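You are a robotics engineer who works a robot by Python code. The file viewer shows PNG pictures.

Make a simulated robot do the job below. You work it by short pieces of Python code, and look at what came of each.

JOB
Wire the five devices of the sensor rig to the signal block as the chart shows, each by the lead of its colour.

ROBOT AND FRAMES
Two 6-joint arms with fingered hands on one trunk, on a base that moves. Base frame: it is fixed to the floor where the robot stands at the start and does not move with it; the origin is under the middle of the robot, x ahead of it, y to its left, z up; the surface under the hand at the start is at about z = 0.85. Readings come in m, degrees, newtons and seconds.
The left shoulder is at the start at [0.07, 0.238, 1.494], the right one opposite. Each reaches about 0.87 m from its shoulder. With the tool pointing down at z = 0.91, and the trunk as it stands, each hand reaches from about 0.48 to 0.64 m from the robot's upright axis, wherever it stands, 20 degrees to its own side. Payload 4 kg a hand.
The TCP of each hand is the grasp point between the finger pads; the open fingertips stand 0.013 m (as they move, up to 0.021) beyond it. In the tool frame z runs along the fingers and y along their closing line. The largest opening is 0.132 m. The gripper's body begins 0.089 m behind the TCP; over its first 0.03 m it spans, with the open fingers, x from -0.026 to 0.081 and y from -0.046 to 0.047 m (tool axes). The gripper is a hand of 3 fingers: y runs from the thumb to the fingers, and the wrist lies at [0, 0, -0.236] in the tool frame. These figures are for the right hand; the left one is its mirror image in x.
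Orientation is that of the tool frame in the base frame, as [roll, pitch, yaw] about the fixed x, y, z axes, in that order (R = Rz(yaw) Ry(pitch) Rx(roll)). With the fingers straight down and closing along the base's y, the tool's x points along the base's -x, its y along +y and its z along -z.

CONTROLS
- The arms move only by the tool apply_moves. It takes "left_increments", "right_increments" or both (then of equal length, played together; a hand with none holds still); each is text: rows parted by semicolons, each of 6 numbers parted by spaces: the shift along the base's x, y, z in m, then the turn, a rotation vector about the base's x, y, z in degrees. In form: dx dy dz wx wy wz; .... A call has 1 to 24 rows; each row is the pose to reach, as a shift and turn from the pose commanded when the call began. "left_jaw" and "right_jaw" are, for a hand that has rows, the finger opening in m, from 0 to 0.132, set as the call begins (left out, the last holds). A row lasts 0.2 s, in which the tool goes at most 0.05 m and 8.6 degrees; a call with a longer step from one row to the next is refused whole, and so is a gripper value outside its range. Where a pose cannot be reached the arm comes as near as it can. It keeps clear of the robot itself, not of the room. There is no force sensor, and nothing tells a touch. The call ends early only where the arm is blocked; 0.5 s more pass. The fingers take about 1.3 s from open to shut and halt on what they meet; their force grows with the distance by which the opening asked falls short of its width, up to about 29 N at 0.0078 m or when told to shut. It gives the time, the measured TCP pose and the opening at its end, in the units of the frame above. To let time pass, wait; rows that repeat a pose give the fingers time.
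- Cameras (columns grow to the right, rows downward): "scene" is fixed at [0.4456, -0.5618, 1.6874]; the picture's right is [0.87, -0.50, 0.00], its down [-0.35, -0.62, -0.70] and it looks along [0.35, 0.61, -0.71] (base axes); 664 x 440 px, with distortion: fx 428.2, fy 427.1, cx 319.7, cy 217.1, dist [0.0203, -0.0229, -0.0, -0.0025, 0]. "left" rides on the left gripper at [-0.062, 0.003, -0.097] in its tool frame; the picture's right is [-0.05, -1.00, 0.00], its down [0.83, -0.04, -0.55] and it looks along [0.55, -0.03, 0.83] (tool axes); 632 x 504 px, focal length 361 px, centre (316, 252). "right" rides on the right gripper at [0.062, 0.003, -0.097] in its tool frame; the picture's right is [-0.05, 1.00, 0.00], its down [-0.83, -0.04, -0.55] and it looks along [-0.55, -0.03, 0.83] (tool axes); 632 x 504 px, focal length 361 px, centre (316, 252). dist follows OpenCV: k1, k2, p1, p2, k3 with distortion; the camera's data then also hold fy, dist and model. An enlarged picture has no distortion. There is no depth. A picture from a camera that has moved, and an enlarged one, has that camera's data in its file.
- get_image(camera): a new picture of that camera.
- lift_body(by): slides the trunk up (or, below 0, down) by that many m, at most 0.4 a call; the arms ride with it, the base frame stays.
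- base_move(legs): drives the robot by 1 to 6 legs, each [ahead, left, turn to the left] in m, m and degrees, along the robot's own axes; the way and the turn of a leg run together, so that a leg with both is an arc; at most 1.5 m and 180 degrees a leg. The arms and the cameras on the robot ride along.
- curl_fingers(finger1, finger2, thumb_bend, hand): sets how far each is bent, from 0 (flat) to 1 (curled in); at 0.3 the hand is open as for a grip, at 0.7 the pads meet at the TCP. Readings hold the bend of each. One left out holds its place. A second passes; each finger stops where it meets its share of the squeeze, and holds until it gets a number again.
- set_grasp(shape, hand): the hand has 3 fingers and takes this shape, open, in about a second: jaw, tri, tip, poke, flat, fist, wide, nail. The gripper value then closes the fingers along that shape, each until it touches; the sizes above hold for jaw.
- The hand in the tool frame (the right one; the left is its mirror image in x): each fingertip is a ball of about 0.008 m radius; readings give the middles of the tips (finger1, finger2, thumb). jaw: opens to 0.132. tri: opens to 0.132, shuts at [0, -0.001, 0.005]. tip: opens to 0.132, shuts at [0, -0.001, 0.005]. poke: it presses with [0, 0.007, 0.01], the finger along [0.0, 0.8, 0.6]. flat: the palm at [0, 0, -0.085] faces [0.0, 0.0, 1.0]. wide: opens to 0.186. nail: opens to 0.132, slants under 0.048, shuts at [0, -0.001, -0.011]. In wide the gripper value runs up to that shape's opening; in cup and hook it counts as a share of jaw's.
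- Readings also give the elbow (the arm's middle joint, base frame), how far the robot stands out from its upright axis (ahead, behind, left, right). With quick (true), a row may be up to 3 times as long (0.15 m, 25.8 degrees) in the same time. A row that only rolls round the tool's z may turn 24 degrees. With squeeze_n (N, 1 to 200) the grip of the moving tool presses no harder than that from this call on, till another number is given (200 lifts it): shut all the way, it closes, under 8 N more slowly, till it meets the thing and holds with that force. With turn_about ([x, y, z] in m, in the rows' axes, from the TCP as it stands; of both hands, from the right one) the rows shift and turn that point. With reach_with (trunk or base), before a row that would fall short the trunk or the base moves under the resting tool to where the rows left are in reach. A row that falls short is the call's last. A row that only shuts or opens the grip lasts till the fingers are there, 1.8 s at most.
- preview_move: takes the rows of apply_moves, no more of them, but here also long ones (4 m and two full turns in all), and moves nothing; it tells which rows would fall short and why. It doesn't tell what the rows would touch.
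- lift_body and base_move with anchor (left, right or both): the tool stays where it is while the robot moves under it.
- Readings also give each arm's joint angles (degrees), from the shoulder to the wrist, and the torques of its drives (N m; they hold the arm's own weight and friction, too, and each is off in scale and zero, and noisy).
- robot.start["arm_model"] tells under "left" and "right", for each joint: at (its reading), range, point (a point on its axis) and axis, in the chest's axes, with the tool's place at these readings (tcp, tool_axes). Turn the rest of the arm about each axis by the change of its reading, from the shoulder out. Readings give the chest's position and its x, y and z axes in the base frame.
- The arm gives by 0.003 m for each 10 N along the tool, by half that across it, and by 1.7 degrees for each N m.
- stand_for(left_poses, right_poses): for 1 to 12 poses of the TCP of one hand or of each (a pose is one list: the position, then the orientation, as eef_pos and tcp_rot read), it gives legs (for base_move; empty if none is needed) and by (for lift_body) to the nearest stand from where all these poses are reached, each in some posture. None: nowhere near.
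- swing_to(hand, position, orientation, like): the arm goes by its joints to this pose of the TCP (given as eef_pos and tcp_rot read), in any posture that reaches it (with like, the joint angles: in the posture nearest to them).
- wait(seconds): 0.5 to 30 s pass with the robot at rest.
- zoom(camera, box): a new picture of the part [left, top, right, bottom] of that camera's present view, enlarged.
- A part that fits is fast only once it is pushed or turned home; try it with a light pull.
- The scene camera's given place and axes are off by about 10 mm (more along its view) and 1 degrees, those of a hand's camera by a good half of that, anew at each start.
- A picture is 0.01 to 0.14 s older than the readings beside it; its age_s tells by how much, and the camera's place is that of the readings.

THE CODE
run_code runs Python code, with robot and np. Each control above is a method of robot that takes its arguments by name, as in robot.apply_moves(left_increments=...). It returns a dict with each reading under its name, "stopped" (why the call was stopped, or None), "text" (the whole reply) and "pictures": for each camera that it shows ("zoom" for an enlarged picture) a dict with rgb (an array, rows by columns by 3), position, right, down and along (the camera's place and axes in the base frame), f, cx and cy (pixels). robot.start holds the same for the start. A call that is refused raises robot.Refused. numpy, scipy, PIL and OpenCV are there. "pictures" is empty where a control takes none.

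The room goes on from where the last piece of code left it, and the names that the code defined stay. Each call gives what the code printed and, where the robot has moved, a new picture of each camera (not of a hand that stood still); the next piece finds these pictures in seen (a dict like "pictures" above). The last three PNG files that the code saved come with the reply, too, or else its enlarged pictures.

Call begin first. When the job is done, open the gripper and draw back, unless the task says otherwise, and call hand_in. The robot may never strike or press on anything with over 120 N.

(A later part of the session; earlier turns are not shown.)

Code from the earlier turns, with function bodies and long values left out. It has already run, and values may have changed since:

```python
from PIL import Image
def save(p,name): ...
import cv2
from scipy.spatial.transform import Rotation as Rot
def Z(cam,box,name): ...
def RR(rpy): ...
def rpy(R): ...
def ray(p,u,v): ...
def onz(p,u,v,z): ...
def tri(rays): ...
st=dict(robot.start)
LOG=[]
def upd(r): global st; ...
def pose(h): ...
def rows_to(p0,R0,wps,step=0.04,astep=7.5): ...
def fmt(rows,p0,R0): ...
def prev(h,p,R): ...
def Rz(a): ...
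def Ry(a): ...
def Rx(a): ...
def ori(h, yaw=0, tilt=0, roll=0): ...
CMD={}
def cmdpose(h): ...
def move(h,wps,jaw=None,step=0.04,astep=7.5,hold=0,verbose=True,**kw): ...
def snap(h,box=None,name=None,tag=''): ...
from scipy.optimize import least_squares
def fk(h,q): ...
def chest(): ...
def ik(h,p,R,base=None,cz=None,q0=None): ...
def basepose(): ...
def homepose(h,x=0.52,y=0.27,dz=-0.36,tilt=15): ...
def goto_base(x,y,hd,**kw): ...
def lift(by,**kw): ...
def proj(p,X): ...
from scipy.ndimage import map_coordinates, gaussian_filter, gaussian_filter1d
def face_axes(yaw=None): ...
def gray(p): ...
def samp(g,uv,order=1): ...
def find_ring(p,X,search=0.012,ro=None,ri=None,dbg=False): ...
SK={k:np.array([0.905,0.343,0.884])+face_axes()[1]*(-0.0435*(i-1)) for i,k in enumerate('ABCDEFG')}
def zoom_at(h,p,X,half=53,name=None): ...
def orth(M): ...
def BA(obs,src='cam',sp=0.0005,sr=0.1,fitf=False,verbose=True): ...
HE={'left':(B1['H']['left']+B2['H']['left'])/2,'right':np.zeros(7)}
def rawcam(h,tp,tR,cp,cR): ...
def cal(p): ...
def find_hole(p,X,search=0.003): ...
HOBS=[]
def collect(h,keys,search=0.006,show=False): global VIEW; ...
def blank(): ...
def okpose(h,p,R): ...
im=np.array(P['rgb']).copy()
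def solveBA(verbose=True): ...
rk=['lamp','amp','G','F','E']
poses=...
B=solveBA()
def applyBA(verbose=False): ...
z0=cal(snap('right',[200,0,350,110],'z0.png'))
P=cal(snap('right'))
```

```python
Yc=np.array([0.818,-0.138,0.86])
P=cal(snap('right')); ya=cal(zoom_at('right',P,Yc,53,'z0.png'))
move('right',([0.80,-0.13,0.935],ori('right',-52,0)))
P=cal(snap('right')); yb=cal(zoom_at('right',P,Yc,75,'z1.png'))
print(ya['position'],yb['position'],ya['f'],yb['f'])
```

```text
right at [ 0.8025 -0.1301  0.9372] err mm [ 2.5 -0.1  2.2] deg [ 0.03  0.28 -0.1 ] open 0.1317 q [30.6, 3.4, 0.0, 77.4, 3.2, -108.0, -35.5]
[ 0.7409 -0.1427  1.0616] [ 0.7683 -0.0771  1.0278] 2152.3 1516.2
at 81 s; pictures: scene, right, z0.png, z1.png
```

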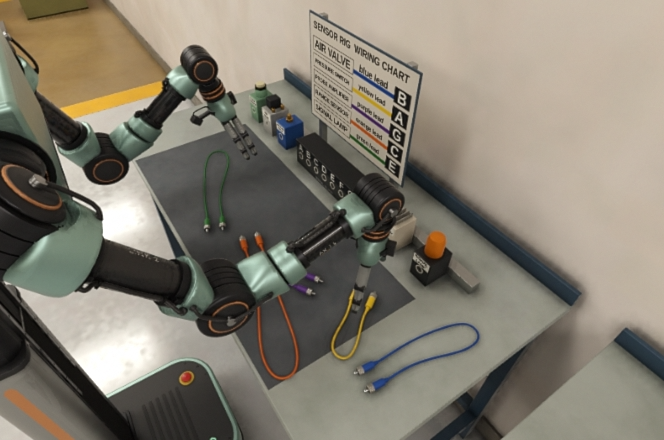

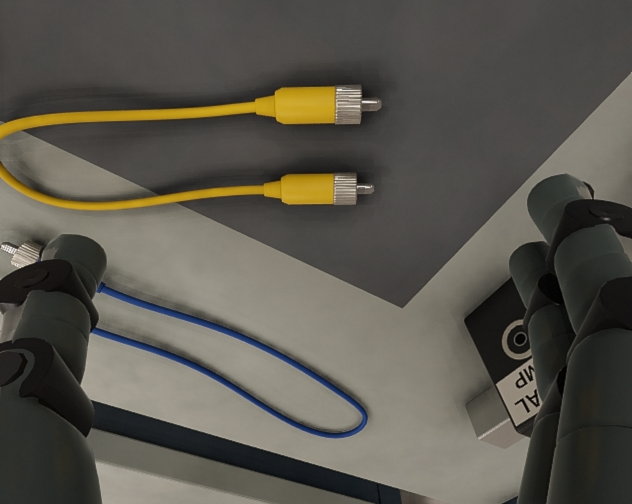

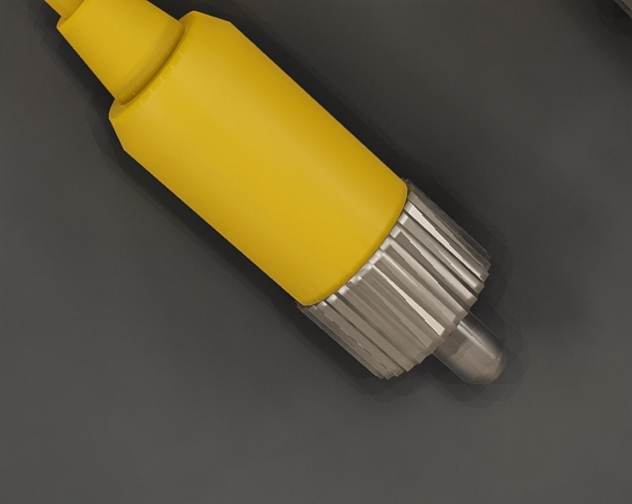

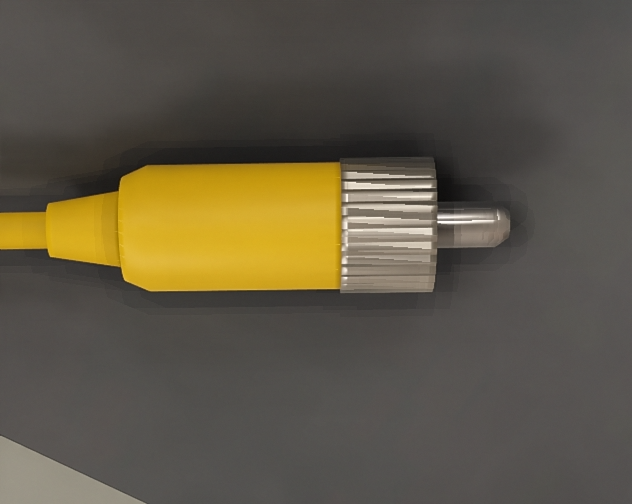

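```python
CH=dict(yellow=[.5,.5,-1],blue=[-.6,-.4,1],green=[-.5,1,-.5],orange=[1,-.1,-.9],purple=[.4,-1,.6])
DIM=dict(rb=7.75,sr=-11.7,sb=-35.0,se=-38.5,re=6.0,rt0=4.6,rt1=3.2,st=-47.5,rr=8.2,rp=2.75,lp=9.0)
def axis_of(yaw,pitch):
    y,p=np.radians([yaw,pitch]); return np.array([np.cos(y)*np.cos(p),np.sin(y)*np.cos(p),np.sin(p)])
def model_pts(p,x,D,use_pin=True):
    # x: ring front centre (mm), yaw, pitch ; returns uv, outward normals, kind
    O=np.array(x[:3])/1000; a=axis_of(x[3],x[4]); c=(p['position']-O)*1000
    cs=c@a; w=c-cs*a; dist=np.linalg.norm(w); w=w/dist; v=np.cross(a,w)
    def P3(s,r,ph): 
        s,r,ph=np.broadcast_arrays(s,r,ph)
        return O+(s[...,None]*a+(r*np.cos(ph))[...,None]*w+(r*np.sin(ph))[...,None]*v)/1000
    U=[];N=[];K=[]
    def add(X0,Xt,Xo,kind):
        u=proj(p,X0); t=proj(p,Xt)-u; n=np.c_[t[:,1],-t[:,0]]; n/=np.linalg.norm(n,axis=1)[:,None]
        n*=np.sign(((proj(p,Xo)-u)*n).sum(1))[:,None]; U.append(u);N.append(n);K.extend([kind]*len(u))
    def sil(s0,r0,s1,r1,n,kind,m=0.08):
        k=(r1-r0)/(s1-s0); ph=np.arccos(np.clip((r0+k*(cs-s0))/dist,-1,1)); t=np.linspace(m,1-m,n); s=s0+(s1-s0)*t; r=r0+(r1-r0)*t
        for sg in(1,-1): add(P3(s,r,sg*ph),P3(s+0.1,r+0.1*k,sg*ph),P3(s,r+0.5,sg*ph),kind)
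    sil(D['sb'],D['rb'],D['sr'],D['rb'],24,'body',0.03)
    ph=np.radians(np.linspace(-70,70,25)); add(P3(D['sr'],D['rb'],ph),P3(D['sr'],D['rb'],ph+0.01),P3(D['sr']+0.5,D['rb'],ph),'arc')
    sil(D['se'],D['re'],D['sb'],D['rb'],4,'cham',0.2)
    sil(D['st'],D['rt1'],D['se']-3.5,D['rt0']-(D['rt0']-D['rt1'])*3.5/(D['se']-D['st']),5,'boot')
    if use_pin:
        hid=max(0.5,(D['rr']*1.0)*max(0,-cs)/dist+0.5) if cs<0 else 0.5
        if hid<D['lp']-2.3: sil(hid,D['rp'],D['lp']-1.8,D['rp'],5,'pin')
    return np.vstack(U),np.vstack(N),np.array(K)
def fit_plug(ps,col,x0,D=None,free=(),rng=(3,1.5,0.8,0.4,0.3),prior=None,kinds=('body','arc','cham','boot'),verbose=True):
    D=dict(D or DIM); x=np.array(x0,float)
    G=[gaussian_filter(np.asarray(p['rgb'],float)@np.array(CH[col]),0.7) for p in ps]
    for rg in rng:
        data=[]
        for p,g in zip(ps,G):
            U,N,K=model_pts(p,x,D,False); ppm=p['f']/((x[:3]/1000-p['position'])@p['along'])/1000
            t=np.arange(-rg*ppm-4,rg*ppm+4,0.25); pr=samp(g,U[:,None,:]+t[None,:,None]*N[:,None,:])
            d=-gaussian_filter1d(pr,3,axis=1,order=1); d[:,:8]=0; d[:,-8:]=0; j=d.argmax(1); ii=np.arange(len(U))
            y0,y1,y2=d[ii,j-1],d[ii,j],d[ii,np.minimum(j+1,len(t)-1)]; off=t[j]+0.25*np.clip(0.5*(y0-y2)/(y0-2*y1+y2-1e-9),-1,1)
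            E=U+off[:,None]*N
            inside=samp(g,E-3*N); outside=samp(g,E+3.5*N)
            ok=(y1>0.25*np.percentile(y1,75))&np.isin(K,kinds)&(inside-outside>8)&(outside<0.6*inside)&(E[:,0]>3)&(E[:,0]<628)&(E[:,1]>3)&(E[:,1]<500)&(j>9)&(j<len(t)-10)
            data.append((E,N,ok,ppm,K))
        def f(z,full=False):
            DD=dict(D); DD.update(zip(free,z[5:])); out=[]
            for p,(E,N,ok,ppm,K) in zip(ps,data):
                U,N2,_=model_pts(p,z[:5],DD,False); out.append((((E-U)*N2).sum(1)/ppm)[ok])
            if full: return out
            out=np.concatenate(out)/0.05
            if prior: out=np.r_[out,prior(z)]
            return out
        s=least_squares(f,np.r_[x,[D[k] for k in free]],loss='cauchy',f_scale=max(1,rg*4),x_scale=1.0,diff_step=None)
        x=s.x[:5]; D.update(zip(free,s.x[5:]))
    res=f(s.x,True)
    try: sd=np.sqrt(np.diag(np.linalg.inv(s.jac.T@s.jac)))
    except Exception: sd=np.full(len(s.x),9.)
    info=dict(x=x,D=D,sd=sd,data=data,res=res,inl=[int((np.abs(r)<0.1).sum()) for r in res])
    if verbose: print('plug',np.round(x,2),'sd',np.round(sd[:5],2),'inl',info['inl'],'of',[len(r) for r in res],'med',[round(float(np.median(np.abs(r))),3) for r in res],{k:round(D[k],2) for k in free})
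    return info
def draw_plug(p,x,D=None,info=None,i=0,extra=()):
    D=D or DIM
    im=np.array(p['rgb']).astype('uint8').copy(); O=np.array(x[:3])/1000; a=axis_of(x[3],x[4])
    U,N,K=model_pts(p,x,D)
    for u in U: cv2.circle(im,(int(u[0]*16),int(u[1]*16)),16,(255,0,0),-1,cv2.LINE_AA,4)
    w=np.cross(a,[0,0,1.]); w/=np.linalg.norm(w); v=np.cross(a,w); th=np.linspace(0,2*np.pi,50)
    for s,r in [(0,D['rr']),(D['lp']-1.5,D['rp']),(D['lp'],1.6)]:
        uv=proj(p,O+(s*a+r*(np.cos(th)[:,None]*w+np.sin(th)[:,None]*v))/1000)
        cv2.polylines(im,[(uv*16).astype('int32')],False,(0,255,255),1,cv2.LINE_AA,4)
    for X in extra:
        u=proj(p,X); cv2.drawMarker(im,(int(round(u[0])),int(round(u[1]))),(0,255,0),cv2.MARKER_CROSS,12,1)
    return im
def show(ims,name='o.png'):
    h=max(i.shape[0] for i in ims); ims=[np.pad(np.asarray(i).astype('uint8'),((0,h-i.shape[0]),(0,0),(0,0))) for i in ims]
    Image.fromarray(np.hstack(ims)).save(name)
f0=onz(yb,437,225,0.86); r0=onz(yb,121,229,0.86); d=f0-r0
x0=np.r_[f0*1000,np.degrees(np.arctan2(d[1],d[0])),0]
I=fit_plug([ya,yb],'yellow',x0,free=('rb',))
I=fit_plug([ya,yb],'yellow',I['x'],I['D'],free=('rb','sb','re','rt0','rt1'),rng=(0.8,0.4,0.3))
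show([draw_plug(ya,I['x'],I['D']),draw_plug(yb,I['x'],I['D'])])
x=I['x']; O=x[:3]/1000; a=axis_of(x[3],x[4])
def along_axis(p,u,v,O,a):
    o,d=ray(p,u,v); M=np.c_[a,-d]; s,t=np.linalg.lstsq(M,o-O,rcond=None)[0]; return s*1000,np.linalg.norm(O+s*a-o-t*d)*1000
for n,uv in dict(tip=(511,225),pinch=(499,202),ringf=(434,158),ringf2=(433,291),rr=(341,158),cham=(150,165),be=(121,178),boot0=(118,192),boot1=(48,204)).items(): print(n,along_axis(yb,*uv,O,a))
```

```text
plug [ 828.29 -127.28  858.56   35.94    1.33] sd [0.02 0.04 0.1  0.08 0.23] inl [60, 81] of [86, 91] med [0.014, 0.015] {'rb': np.float64(7.51)}
plug [ 828.26 -127.58  857.75   35.49   -0.32] sd [0.02 0.04 0.1  0.09 0.22] inl [73, 81] of [86, 89] med [0.039, 0.03] {'rb': np.float64(7.51), 'sb': np.float64(-34.64), 're': np.float64(5.87), 'rt0': np.float64(4.56), 'rt1': np.float64(3.01)}
tip (np.float64(9.27841010402642), np.float64(0.33291292380770915))
pinch (np.float64(7.795957946408509), np.float64(2.4242540157562704))
ringf (np.float64(-0.08631428307251342), np.float64(7.7376996365925725))
ringf2 (np.float64(-0.17314900069643435), np.float64(8.087926681358448))
rr (np.float64(-11.228658823885592), np.float64(7.923570797543985))
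cham (np.float64(-34.13395089821723), np.float64(7.485814764737541))
be (np.float64(-37.671181135524954), np.float64(6.017759829535971))
boot0 (np.float64(-38.09551354969382), np.float64(4.374030822198319))
boot1 (np.float64(-46.587687845459286), np.float64(3.0960544798952307))
at 81 s; pictures: o.png
```

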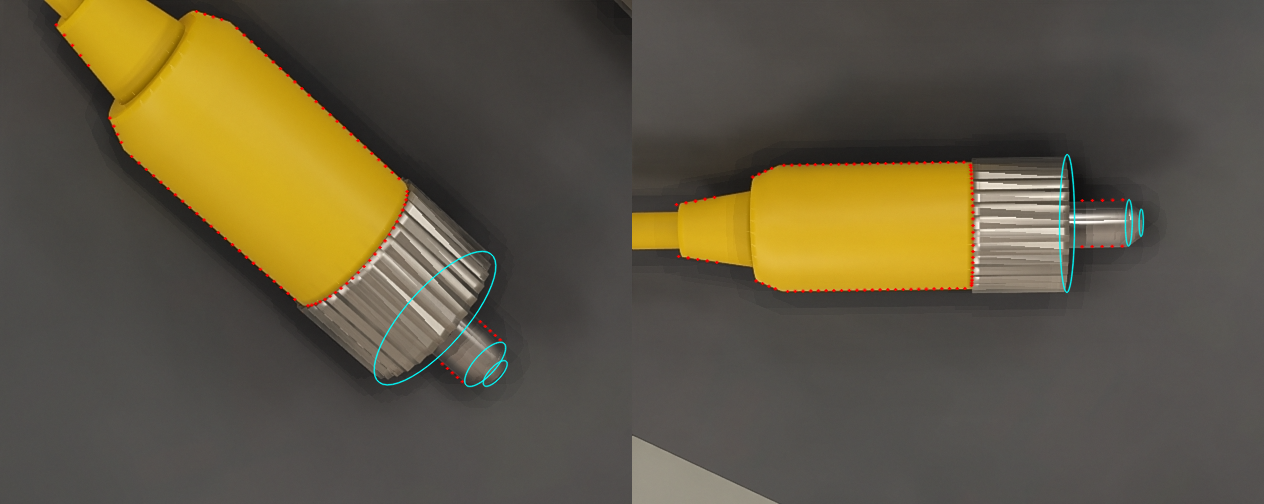

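```python
DIM=dict(rb=7.5,sr=-11.4,sb=-34.3,se=-37.9,re=5.95,rt0=4.45,rt1=3.05,st=-46.6,rr=8.0,rp=2.7,lp=9.2)
for p in (ya,yb): fit_plug([p],'yellow',I['x'])
move('right',homepose('right'))
for j in (0.05,0.034,0.026,0.02):
    move('right',cmdpose('right'),jaw=j,verbose=False); print(j,st['right_opening'],st['right_fingertips'])
goto_base(0.235,0.30,4.2)
move('right',([0.70,0.0,0.97],ori('right',-30,3)),jaw=0.10)
blank()
```

```text
plug [ 827.6  -127.62  858.92   36.04    1.13] sd [0.06 0.04 0.21 0.09 0.39] inl [86] of [86] med [0.01] {}
plug [ 827.92 -127.4   858.82   35.74    0.75] sd [0.05 0.09 0.23 0.13 0.29] inl [88] of [91] med [0.01] {}
right at [ 0.7536 -0.1395  1.0048] err mm [ 0.4  2.1 -0.2] deg [-0.28 -0.12  0.02] open 0.1317 q [16.2, 7.6, 0.0, 111.0, 8.0, -111.8, -87.6]
0.05 0.0491 [[0.0125, 0.0321, 0.0054], [-0.0117, 0.0314, 0.0054], [0.0006, -0.0343, 0.0036]]
0.034 0.0352 [[0.012, 0.025, 0.0053], [-0.0124, 0.0251, 0.005], [0.0007, -0.0268, 0.004]]
0.026 0.0256 [[0.0122, 0.0202, 0.0051], [-0.0112, 0.0215, 0.0054], [0.0, -0.0216, 0.0044]]
0.02 0.0198 [[0.0124, 0.018, 0.0054], [-0.0127, 0.0178, 0.0052], [0.0004, -0.0192, 0.0042]]
base None [0.2351, 0.3034, 3.8] [0.238, 0.3012, 1.3652]
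!! right stopped None [0.0308 0.0271 0.0128] [-0.9131 -5.1704 13.7066]
time: 92.9
left_eef_pos: [0.7349, 0.6049, 1.0046]
left_tcp_rot: [-179.8, -15.0, 4.1]
left_opening: 0.132
left_shape: jaw
left_bend: [0.29, 0.29, 0.3]
left_fingertips: [[-0.0125, 0.074, 0.0044], [0.0119, 0.074, 0.0051], [-0.0003, -0.0752, 0.0036]]
left_joint angles: [16.1, 7.6, 0.0, 111.3, 8.0, -112.1, -86.8]
left_joint torques: [11.45, 1.51, 0.01, 5.35, 0.08, 0.17, 0.16]
left_elbow: [0.4019, 0.595
right at [0.7308 0.0271 0.9828] err mm [30.8 27.1 12.8] deg [-0.91 -5.17 13.71] open 0.0979 q [11.6, 15.8, 0.0, 112.5, 15.6, -115.1, -64.2]
at 93 s; pictures: scene, right, left, blank.png
```

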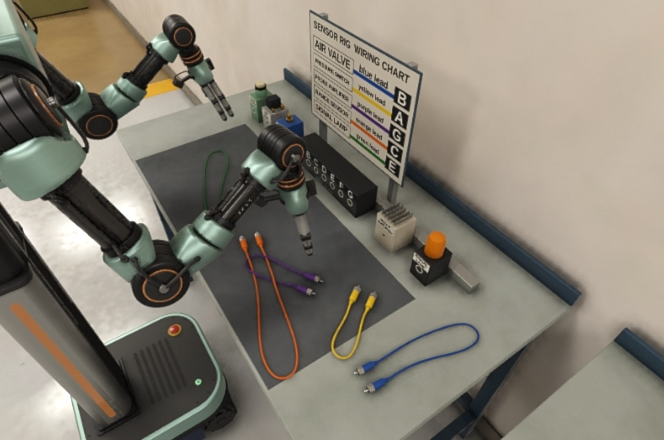

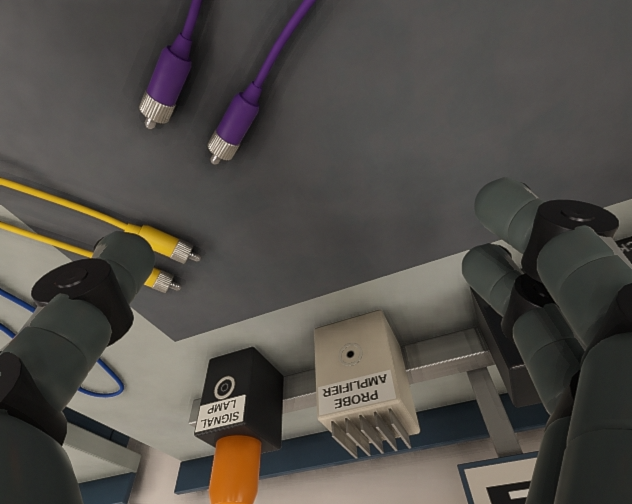

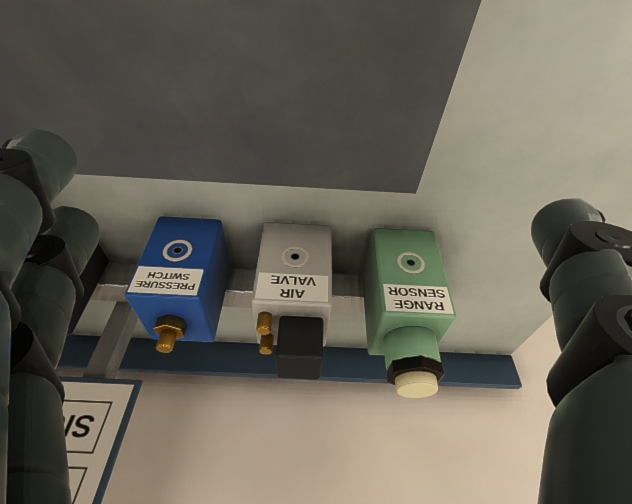

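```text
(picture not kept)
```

```python
print(collect('right',rk,search=0.003)); print(collect('left',['pres','valve','range'],search=0.003))
def plug_from_px(h,P,col,front,rear,z=0.8585,verbose=True):
    f0=onz(P,*front,z); r0=onz(P,*rear,z); d=f0-r0
    x0=np.r_[f0*1000,np.degrees(np.arctan2(d[1],d[0])),0]
    return refit(h,P,col,x0,verbose=verbose,z=z)
def refit(h,P,col,x0,verbose=True,z=None,rng=(4,2.5,1.5,0.8,0.4,0.3)):
    c=np.array(x0[:3])/1000-axis_of(*x0[3:])*0.018
    dep=(c-P['position'])@P['along']; half=int(max(53,0.042*361/dep))
    zz=cal(zoom_at(h,P,c,half))
    pr=(lambda x:[(x[2]-z*1000)/0.5,x[4]/1.0]) if z else None
    I=fit_plug([zz],col,x0,rng=rng,prior=pr,verbose=False)
    I=fit_plug([zz],col,I['x'],rng=(0.6,0.3),verbose=verbose)
    I['p']=zz; I['im']=draw_plug(zz,I['x']); return I
P=cal(snap('right'))
I1=plug_from_px('right',P,'purple',(153,118),(180,50)); I2=plug_from_px('right',P,'purple',(219,154),(249,97))
show([I1['im'],I2['im']])
```

```text
[('lamp', [0.8, -0.6], np.float64(3.24)), ('amp', [0.4, 0.1], np.float64(3.24))]
[('pres', [-0.9, -1.9], np.float64(3.26)), ('valve', [-0.4, -1.8], np.float64(3.26)), ('range', [0.0, -1.6], np.float64(3.26))]
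plug [706.51 -53.9  858.45 -54.61   2.17] sd [0.04 0.06 0.19 0.07 0.45] inl [85] of [91] med [0.012] {}
plug [739.21 -30.9  858.19 -54.75   1.73] sd [0.05 0.06 0.19 0.06 0.46] inl [83] of [91] med [0.012] {}
at 93 s; pictures: o.png
```

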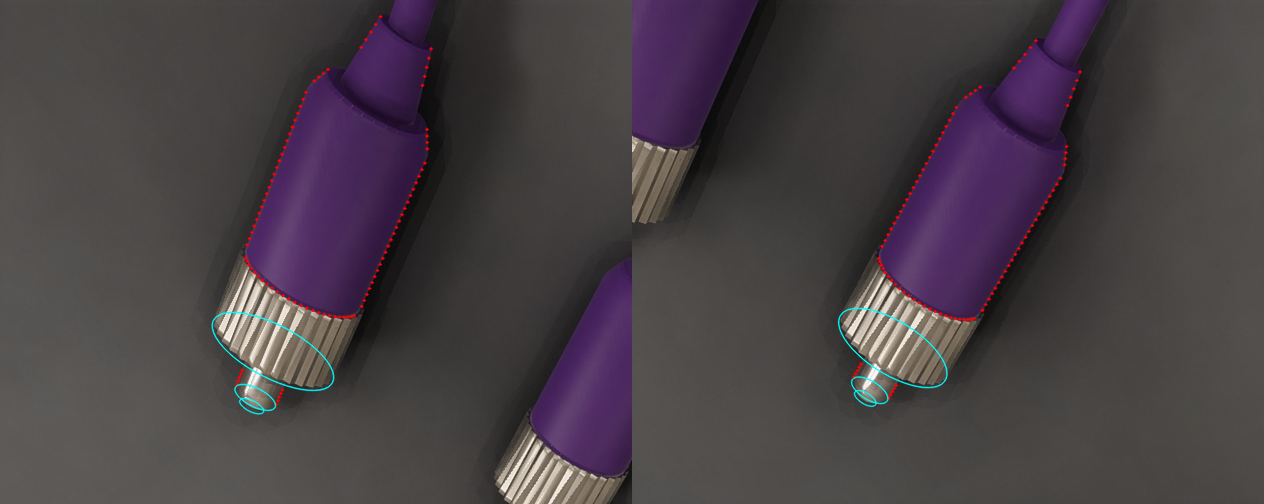

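```python
class Stop(Exception): pass
def check(h,wps,step=0.04,astep=7.5):
    if isinstance(wps,tuple): wps=[wps]
    wps=[(np.array(p,float),R) for p,R in wps]
    p0,R0=cmdpose(h)
    t=robot.preview_move(**{h+'_increments':fmt(wps,p0,R0)})['text']
    return t.startswith('every row is in reach'),t
def go(h,wps,**kw):
    ok,t=check(h,wps)
    if not ok: print(t); raise Stop('unreachable')
    r=move(h,wps,**kw)
    if h not in CMD: raise Stop('stopped')
    return r
def nudge(h,dp=(0,0,0),dr=(0,0,0),**kw):
    p,R=cmdpose(h); kw.setdefault('verbose',False)
    return move(h,(p+np.array(dp),Rot.from_rotvec(dr,degrees=True).as_matrix()@R),**kw)
TILT=3.0; SG=-24.0; ZG=0.0062
def grasp_pose(h,x,sg=None,tilt=None):
    sg=SG if sg is None else sg; tilt=TILT if tilt is None else tilt
    a=axis_of(x[3],0); p=np.array(x[:3])/1000+a*sg/1000; R=ori(h,x[3],tilt)
    p[2]=0.8585
    return p-R@np.array([0,-0.0005,ZG]),R
def in_tool(P,x):
    O=P['mR'].T@(np.array(x[:3])/1000-P['mp']); a=P['mR'].T@axis_of(x[3],x[4]); return O,a
def from_tool(p,R,O,a):
    o=p+R@O; d=R@a; return np.r_[o*1000,np.degrees(np.arctan2(d[1],d[0])),np.degrees(np.arcsin(d[2]))]
gp,gR=grasp_pose('right',I2['x']); print(gp,ik('right',gp,gR),ik('right',gp+[0,0,0.03],gR))
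pc,Rc=cmdpose('right')
go('right',[(np.r_[gp[:2],0.925],ori('right',-35,5)),(gp+[0,0,0.025],gR)],jaw=0.027)
P=cal(snap('right')); I=refit('right',P,'purple',I2['x'],z=0.8585)
print(P['mp'],rpy(P['mR'])); show([I['im']])
```

```text
[ 0.7256 -0.0107  0.8647] (array([   8.,   17.,   93.,   15., -100.,  -31.]), 0.0) (array([   9.,   18.,   97.,   16., -105.,  -30.]), 0.0)
right at [ 0.7233 -0.0102  0.8883] err mm [-2.3  0.5 -1.4] deg [-0.06  0.08  0.04] open 0.0269 q [8.9, 17.8, 0.0, 97.0, 15.5, -104.1, -30.0]
plug [738.57 -30.68 858.77 -54.64   1.73] sd [0.04 0.05 0.15 0.05 0.42] inl [86] of [91] med [0.014] {}
[ 0.7229 -0.0107  0.8883] [-179.9742    2.9879  125.3713]
at 95 s; pictures: scene, right, o.png
```

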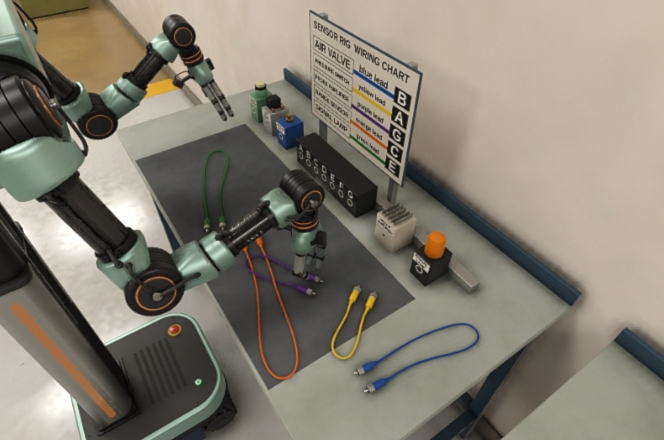

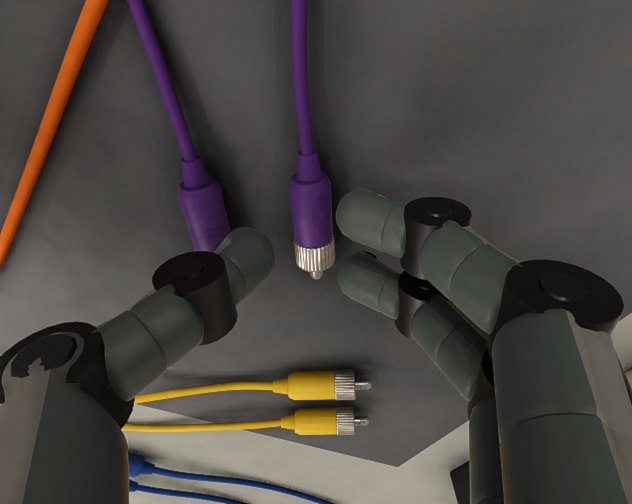

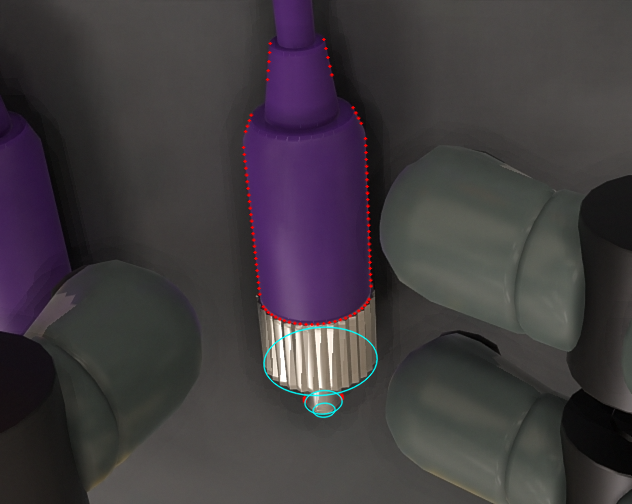

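```python
gp,gR=grasp_pose('right',I['x'])
d=gp-P['mp']; print(d)
nudge('right',[d[0],d[1],d[2]+0.012],jaw=0.023)
P=cal(snap('right')); I=refit('right',P,'purple',I['x'],z=0.8585); gp,gR=grasp_pose('right',I['x']); d=gp-P['mp']; print(d,st['right_opening'])
nudge('right',d,step=0.006)
P=cal(snap('right')); I=refit('right',P,'purple',I['x'],z=0.8585); print(P['mp'],in_tool(P,I['x']),st['right_fingertips'])
s=snap('scene',[260,230,370,303]); show([I['im'],s['rgb']])
```

```text
[ 0.002   0.0002 -0.0236]
plug [738.19 -30.86 858.75 -54.63   1.63] sd [0.04 0.05 0.13 0.06 0.39] inl [86] of [91] med [0.011] {}
[-0.0015 -0.0009 -0.0123] 0.0234
plug [738.51 -30.02 857.61 -54.67   1.43] sd [0.04 0.05 0.11 0.05 0.35] inl [85] of [91] med [0.015] {}
[ 0.7239 -0.011   0.8647] (array([-0.0235,  0.0009,  0.0084]), array([-0.9996, -0.0027,  0.0279])) [[0.0122, 0.0187, 0.0038], [-0.0121, 0.0191, 0.0053], [0.0, -0.0202, 0.0039]]
at 96 s; pictures: scene, right, o.png
```

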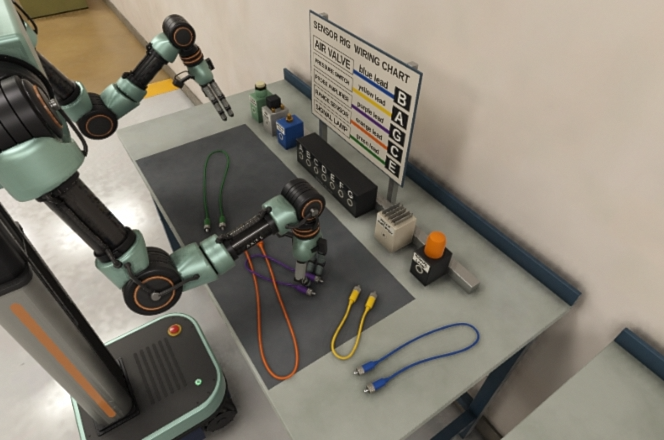

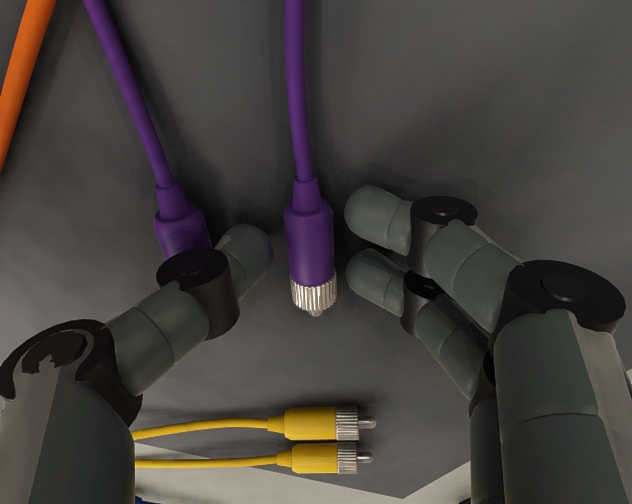

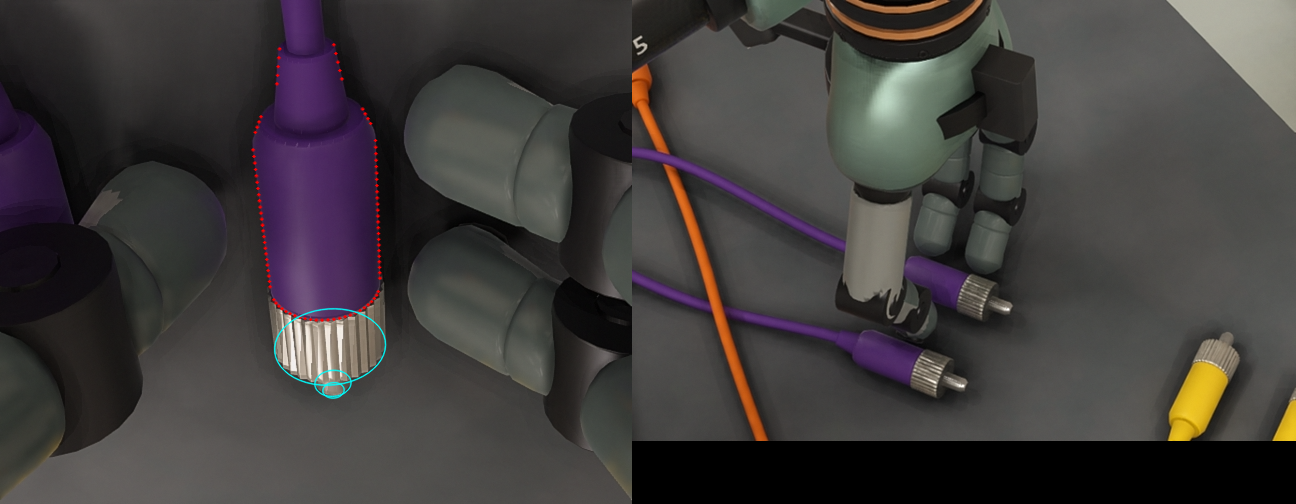

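```python
def grip(h,j,hold=0,**kw): return move(h,cmdpose(h),jaw=j,hold=hold,verbose=False,**kw)
grip('right',0.0)
print(st['right_opening'],st['right_fingertips'])
P=cal(snap('right')); Ia=refit('right',P,'purple',I['x']); print(P['mp'],in_tool(P,Ia['x']))
T=in_tool(P,Ia['x'])
nudge('right',[0,0,0.03],step=0.008)
print(st['right_opening'],st['right_fingertips'])
P=cal(snap('right')); Ib=refit('right',P,'purple',from_tool(P['mp'],P['mR'],*T)); print(P['mp'],in_tool(P,Ib['x']))
show([Ia['im'],Ib['im']])
```

```text
0.0111 [[0.0115, 0.0123, 0.0054], [-0.012, 0.0109, 0.0056], [0.0005, -0.0134, 0.0023]]
plug [736.74 -32.03 858.72 -58.21   1.5 ] sd [0.07 0.09 0.21 0.08 0.65] inl [42] of [51] med [0.02] {}
[ 0.7239 -0.0115  0.8648] (array([-0.0239, -0.0014,  0.0073]), array([-0.9976, -0.0642,  0.0253]))
0.0111 [[0.0115, 0.0123, 0.0054], [-0.012, 0.0109, 0.0056], [0.0005, -0.0134, 0.0023]]
plug [735.75 -33.01 887.26 -58.52   3.1 ] sd [0.09 0.09 0.19 0.11 0.68] inl [44] of [52] med [0.026] {}
[ 0.7227 -0.012   0.8933] (array([-0.0243, -0.0015,  0.0074]), array([-0.9977, -0.0683, -0.0012]))
at 100 s; pictures: scene, right, o.png
```

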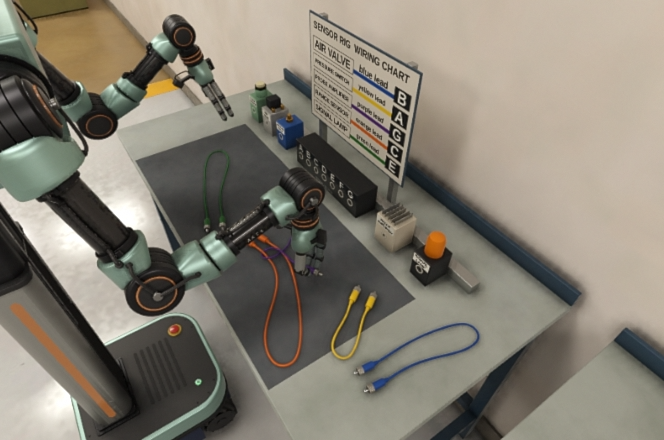

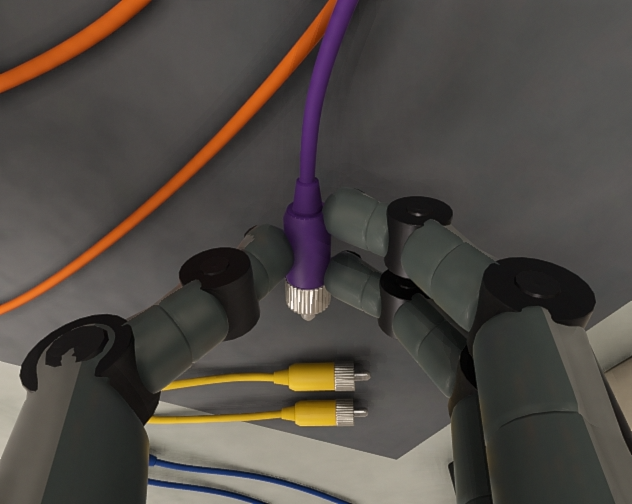

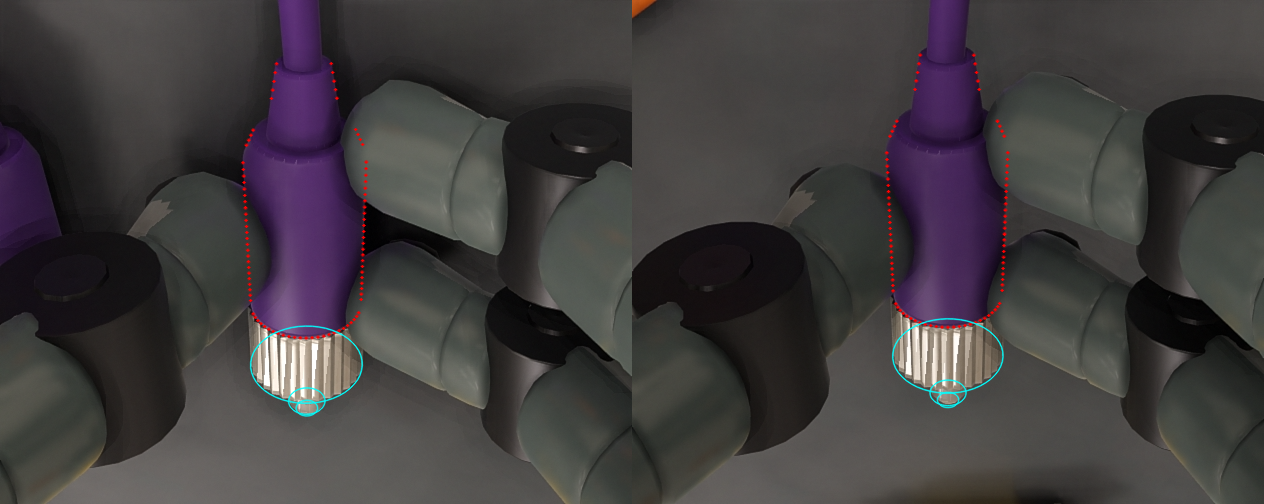

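```python
s=snap('scene',[200,200,380,380]); s2=snap('scene',[225,220,335,293])
show([s['rgb'],s2['rgb']])
print(st['time'])
```

```text
99.1
at 103 s; pictures: o.png
```

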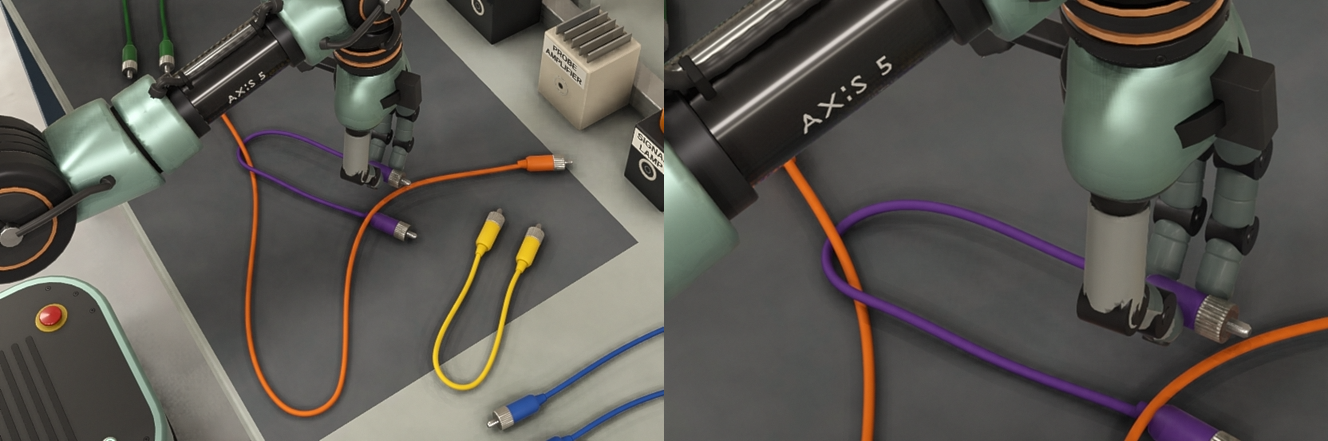

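```python
upd(robot.wait(seconds=2))
s=snap('scene',[200,200,400,400]); P=cal(snap('right'))
show([s['rgb'],P['rgb']])
```

```text
at 109 s; pictures: scene, o.png
```

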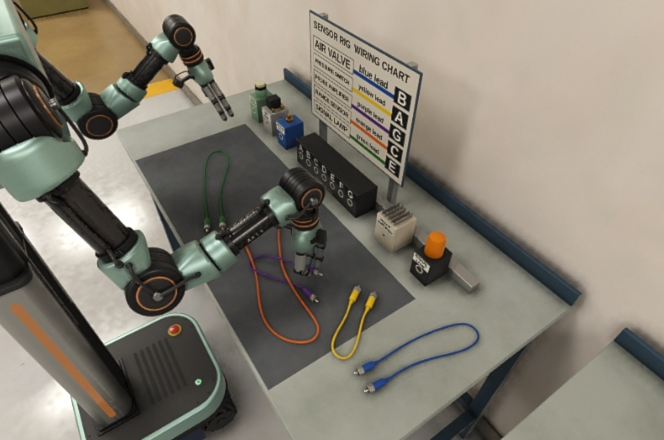

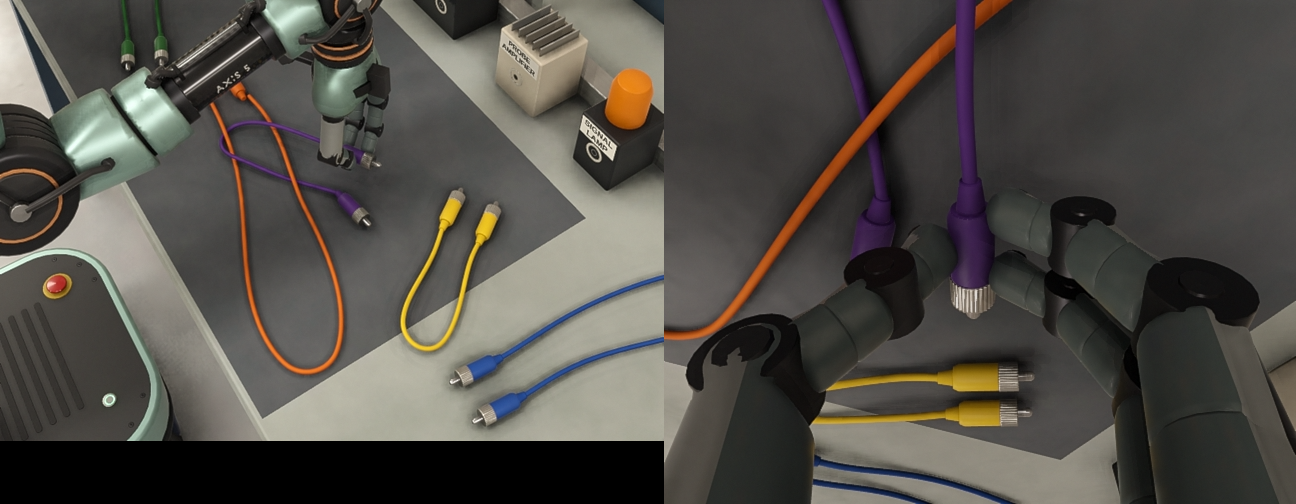

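```python
ims=[]
for i in range(4):
    s=snap('scene',[215,205,365,375]); ims.append(s['rgb'][:,130:540]); upd(robot.wait(seconds=0.5)); print(st['time'])
show(ims,'o.png')
s=snap('scene',[225,225,335,298],'o2.png')
```

```text
112.4
113.3
114.3
115.2
at 116 s; pictures: scene, o.png, o2.png
```

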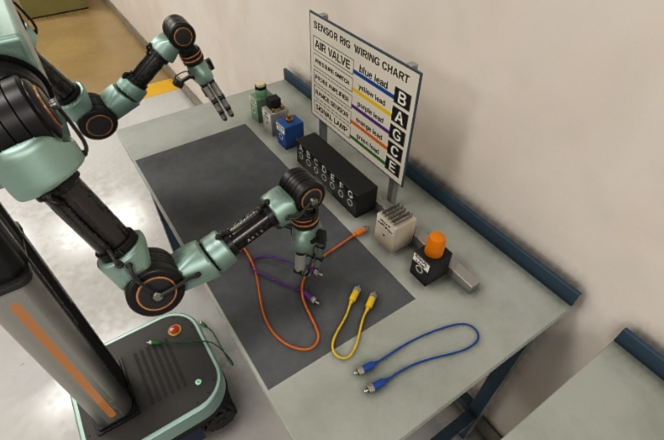

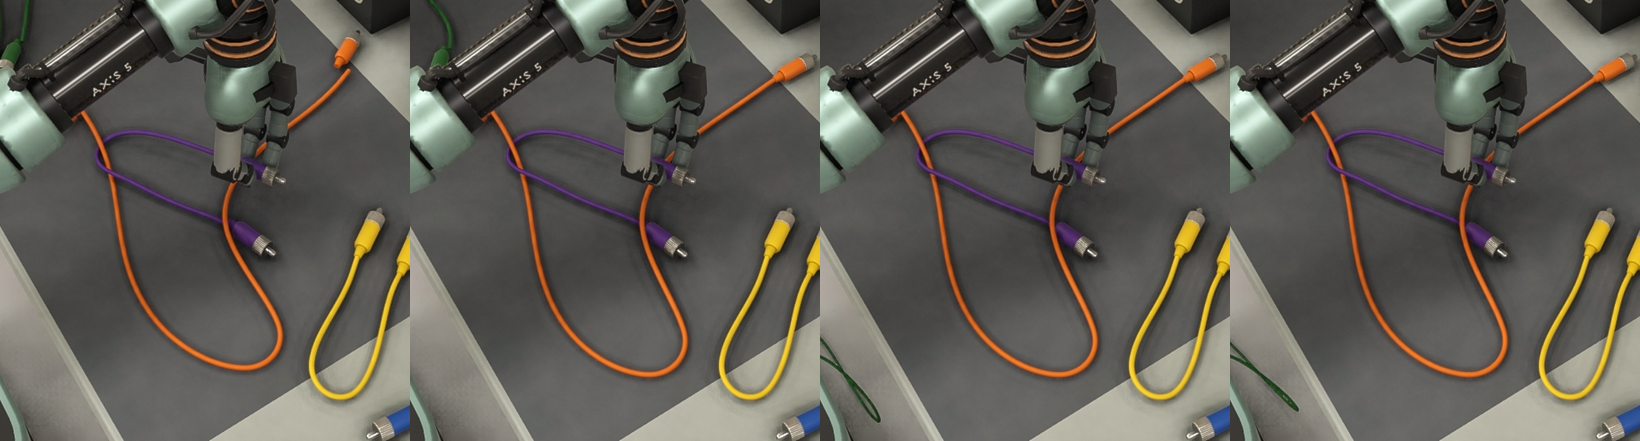

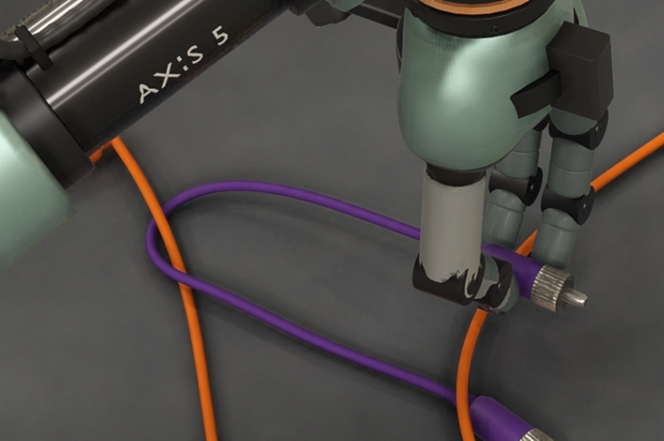

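```python
s0=snap('scene'); s1=snap('scene',[120,290,280,400]); s2=snap('scene',[200,190,400,390]); 
show([s0['rgb'],s1['rgb']],'o.png'); show([s2['rgb'],snap('right')['rgb']],'o2.png')
```

```text
at 119 s; pictures: o.png, o2.png
```

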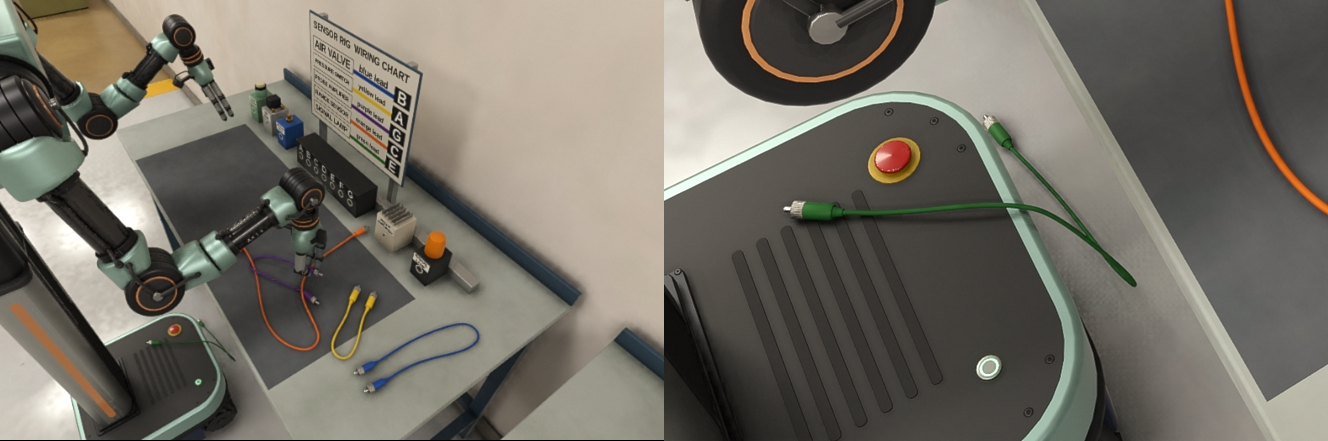

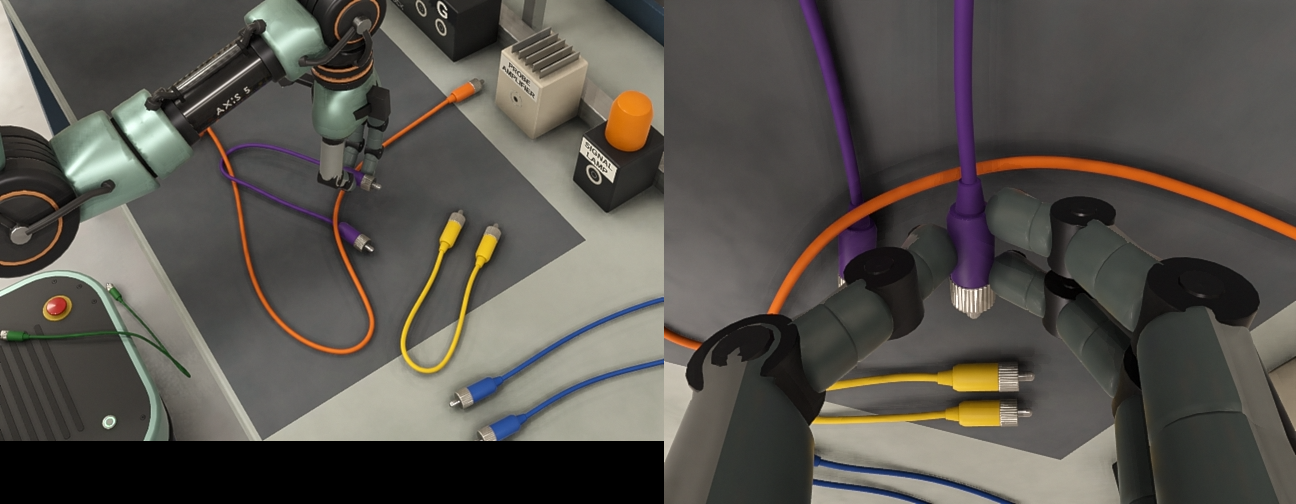

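```python
for c in [([0.72,0.50,1.0],ori('left',-100,25)),([0.74,0.47,1.0],ori('left',-70,25)),([0.74,0.47,1.0],ori('left',-75,15))]:
    print(ik('left',*c))
go('left',([0.74,0.47,1.0],ori('left',-72,25)))
P=cal(snap('left'))
show([P['rgb'],snap('scene')['rgb']])
```

```text
(array([  19.,    9.,   99.,   42., -115., -172.]), 39.3)
(array([  18.,   -2.,  104.,   24., -113., -152.]), 0.0)
(array([  21.,   -9.,  100.,    8., -115., -162.]), 16.7)
left at [0.7398 0.4695 1.0006] err mm [-0.2 -0.5  0.6] deg [ 0.11  0.32 -0.03] open 0.132 q [19.5, -1.4, 0.0, 102.6, 24.9, -113.5, -153.6]
at 123 s; pictures: scene, left, o.png
```

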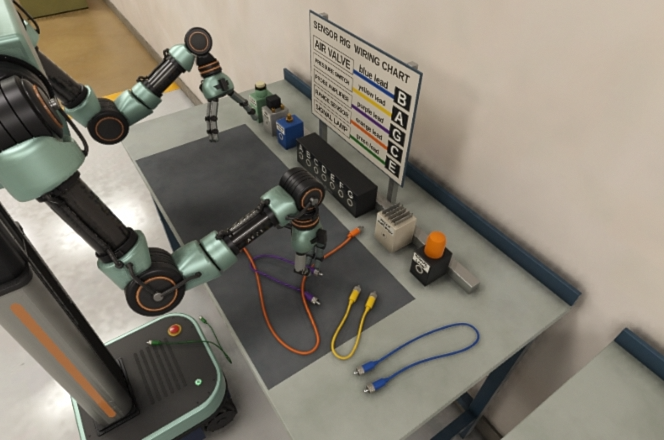

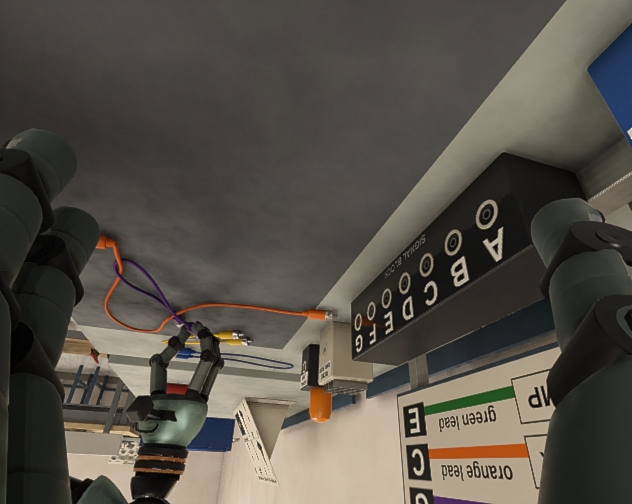

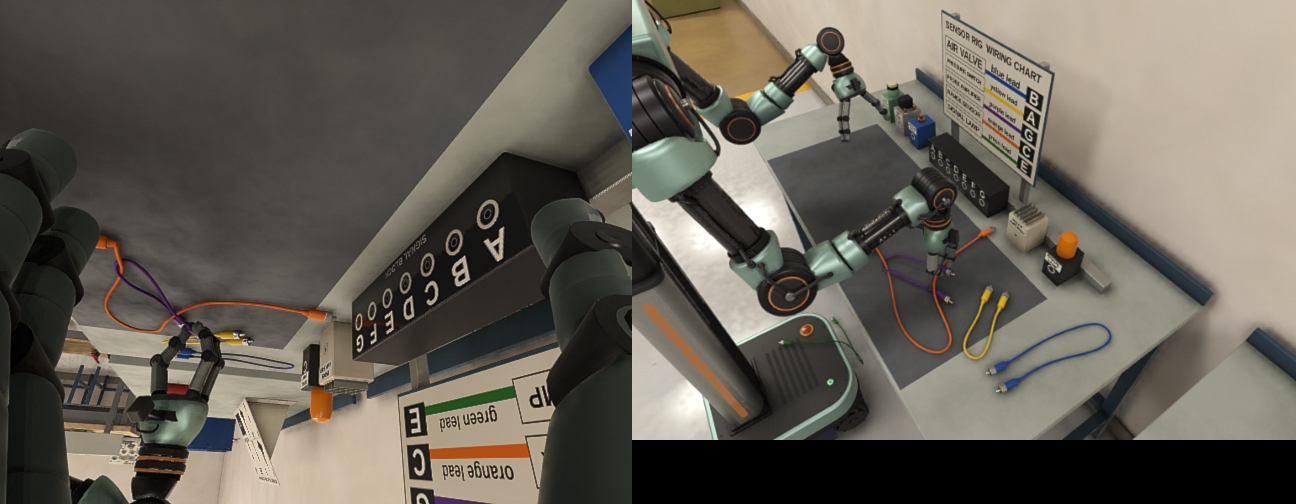

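```python
ims=[]
for i in range(3):
    ims.append(snap('left',[70,215,200,345])['rgb'][::-1,::-1][:,60:570])
show(ims); print(st['time'])
```

```text
121.8
at 124 s; pictures: o.png
```

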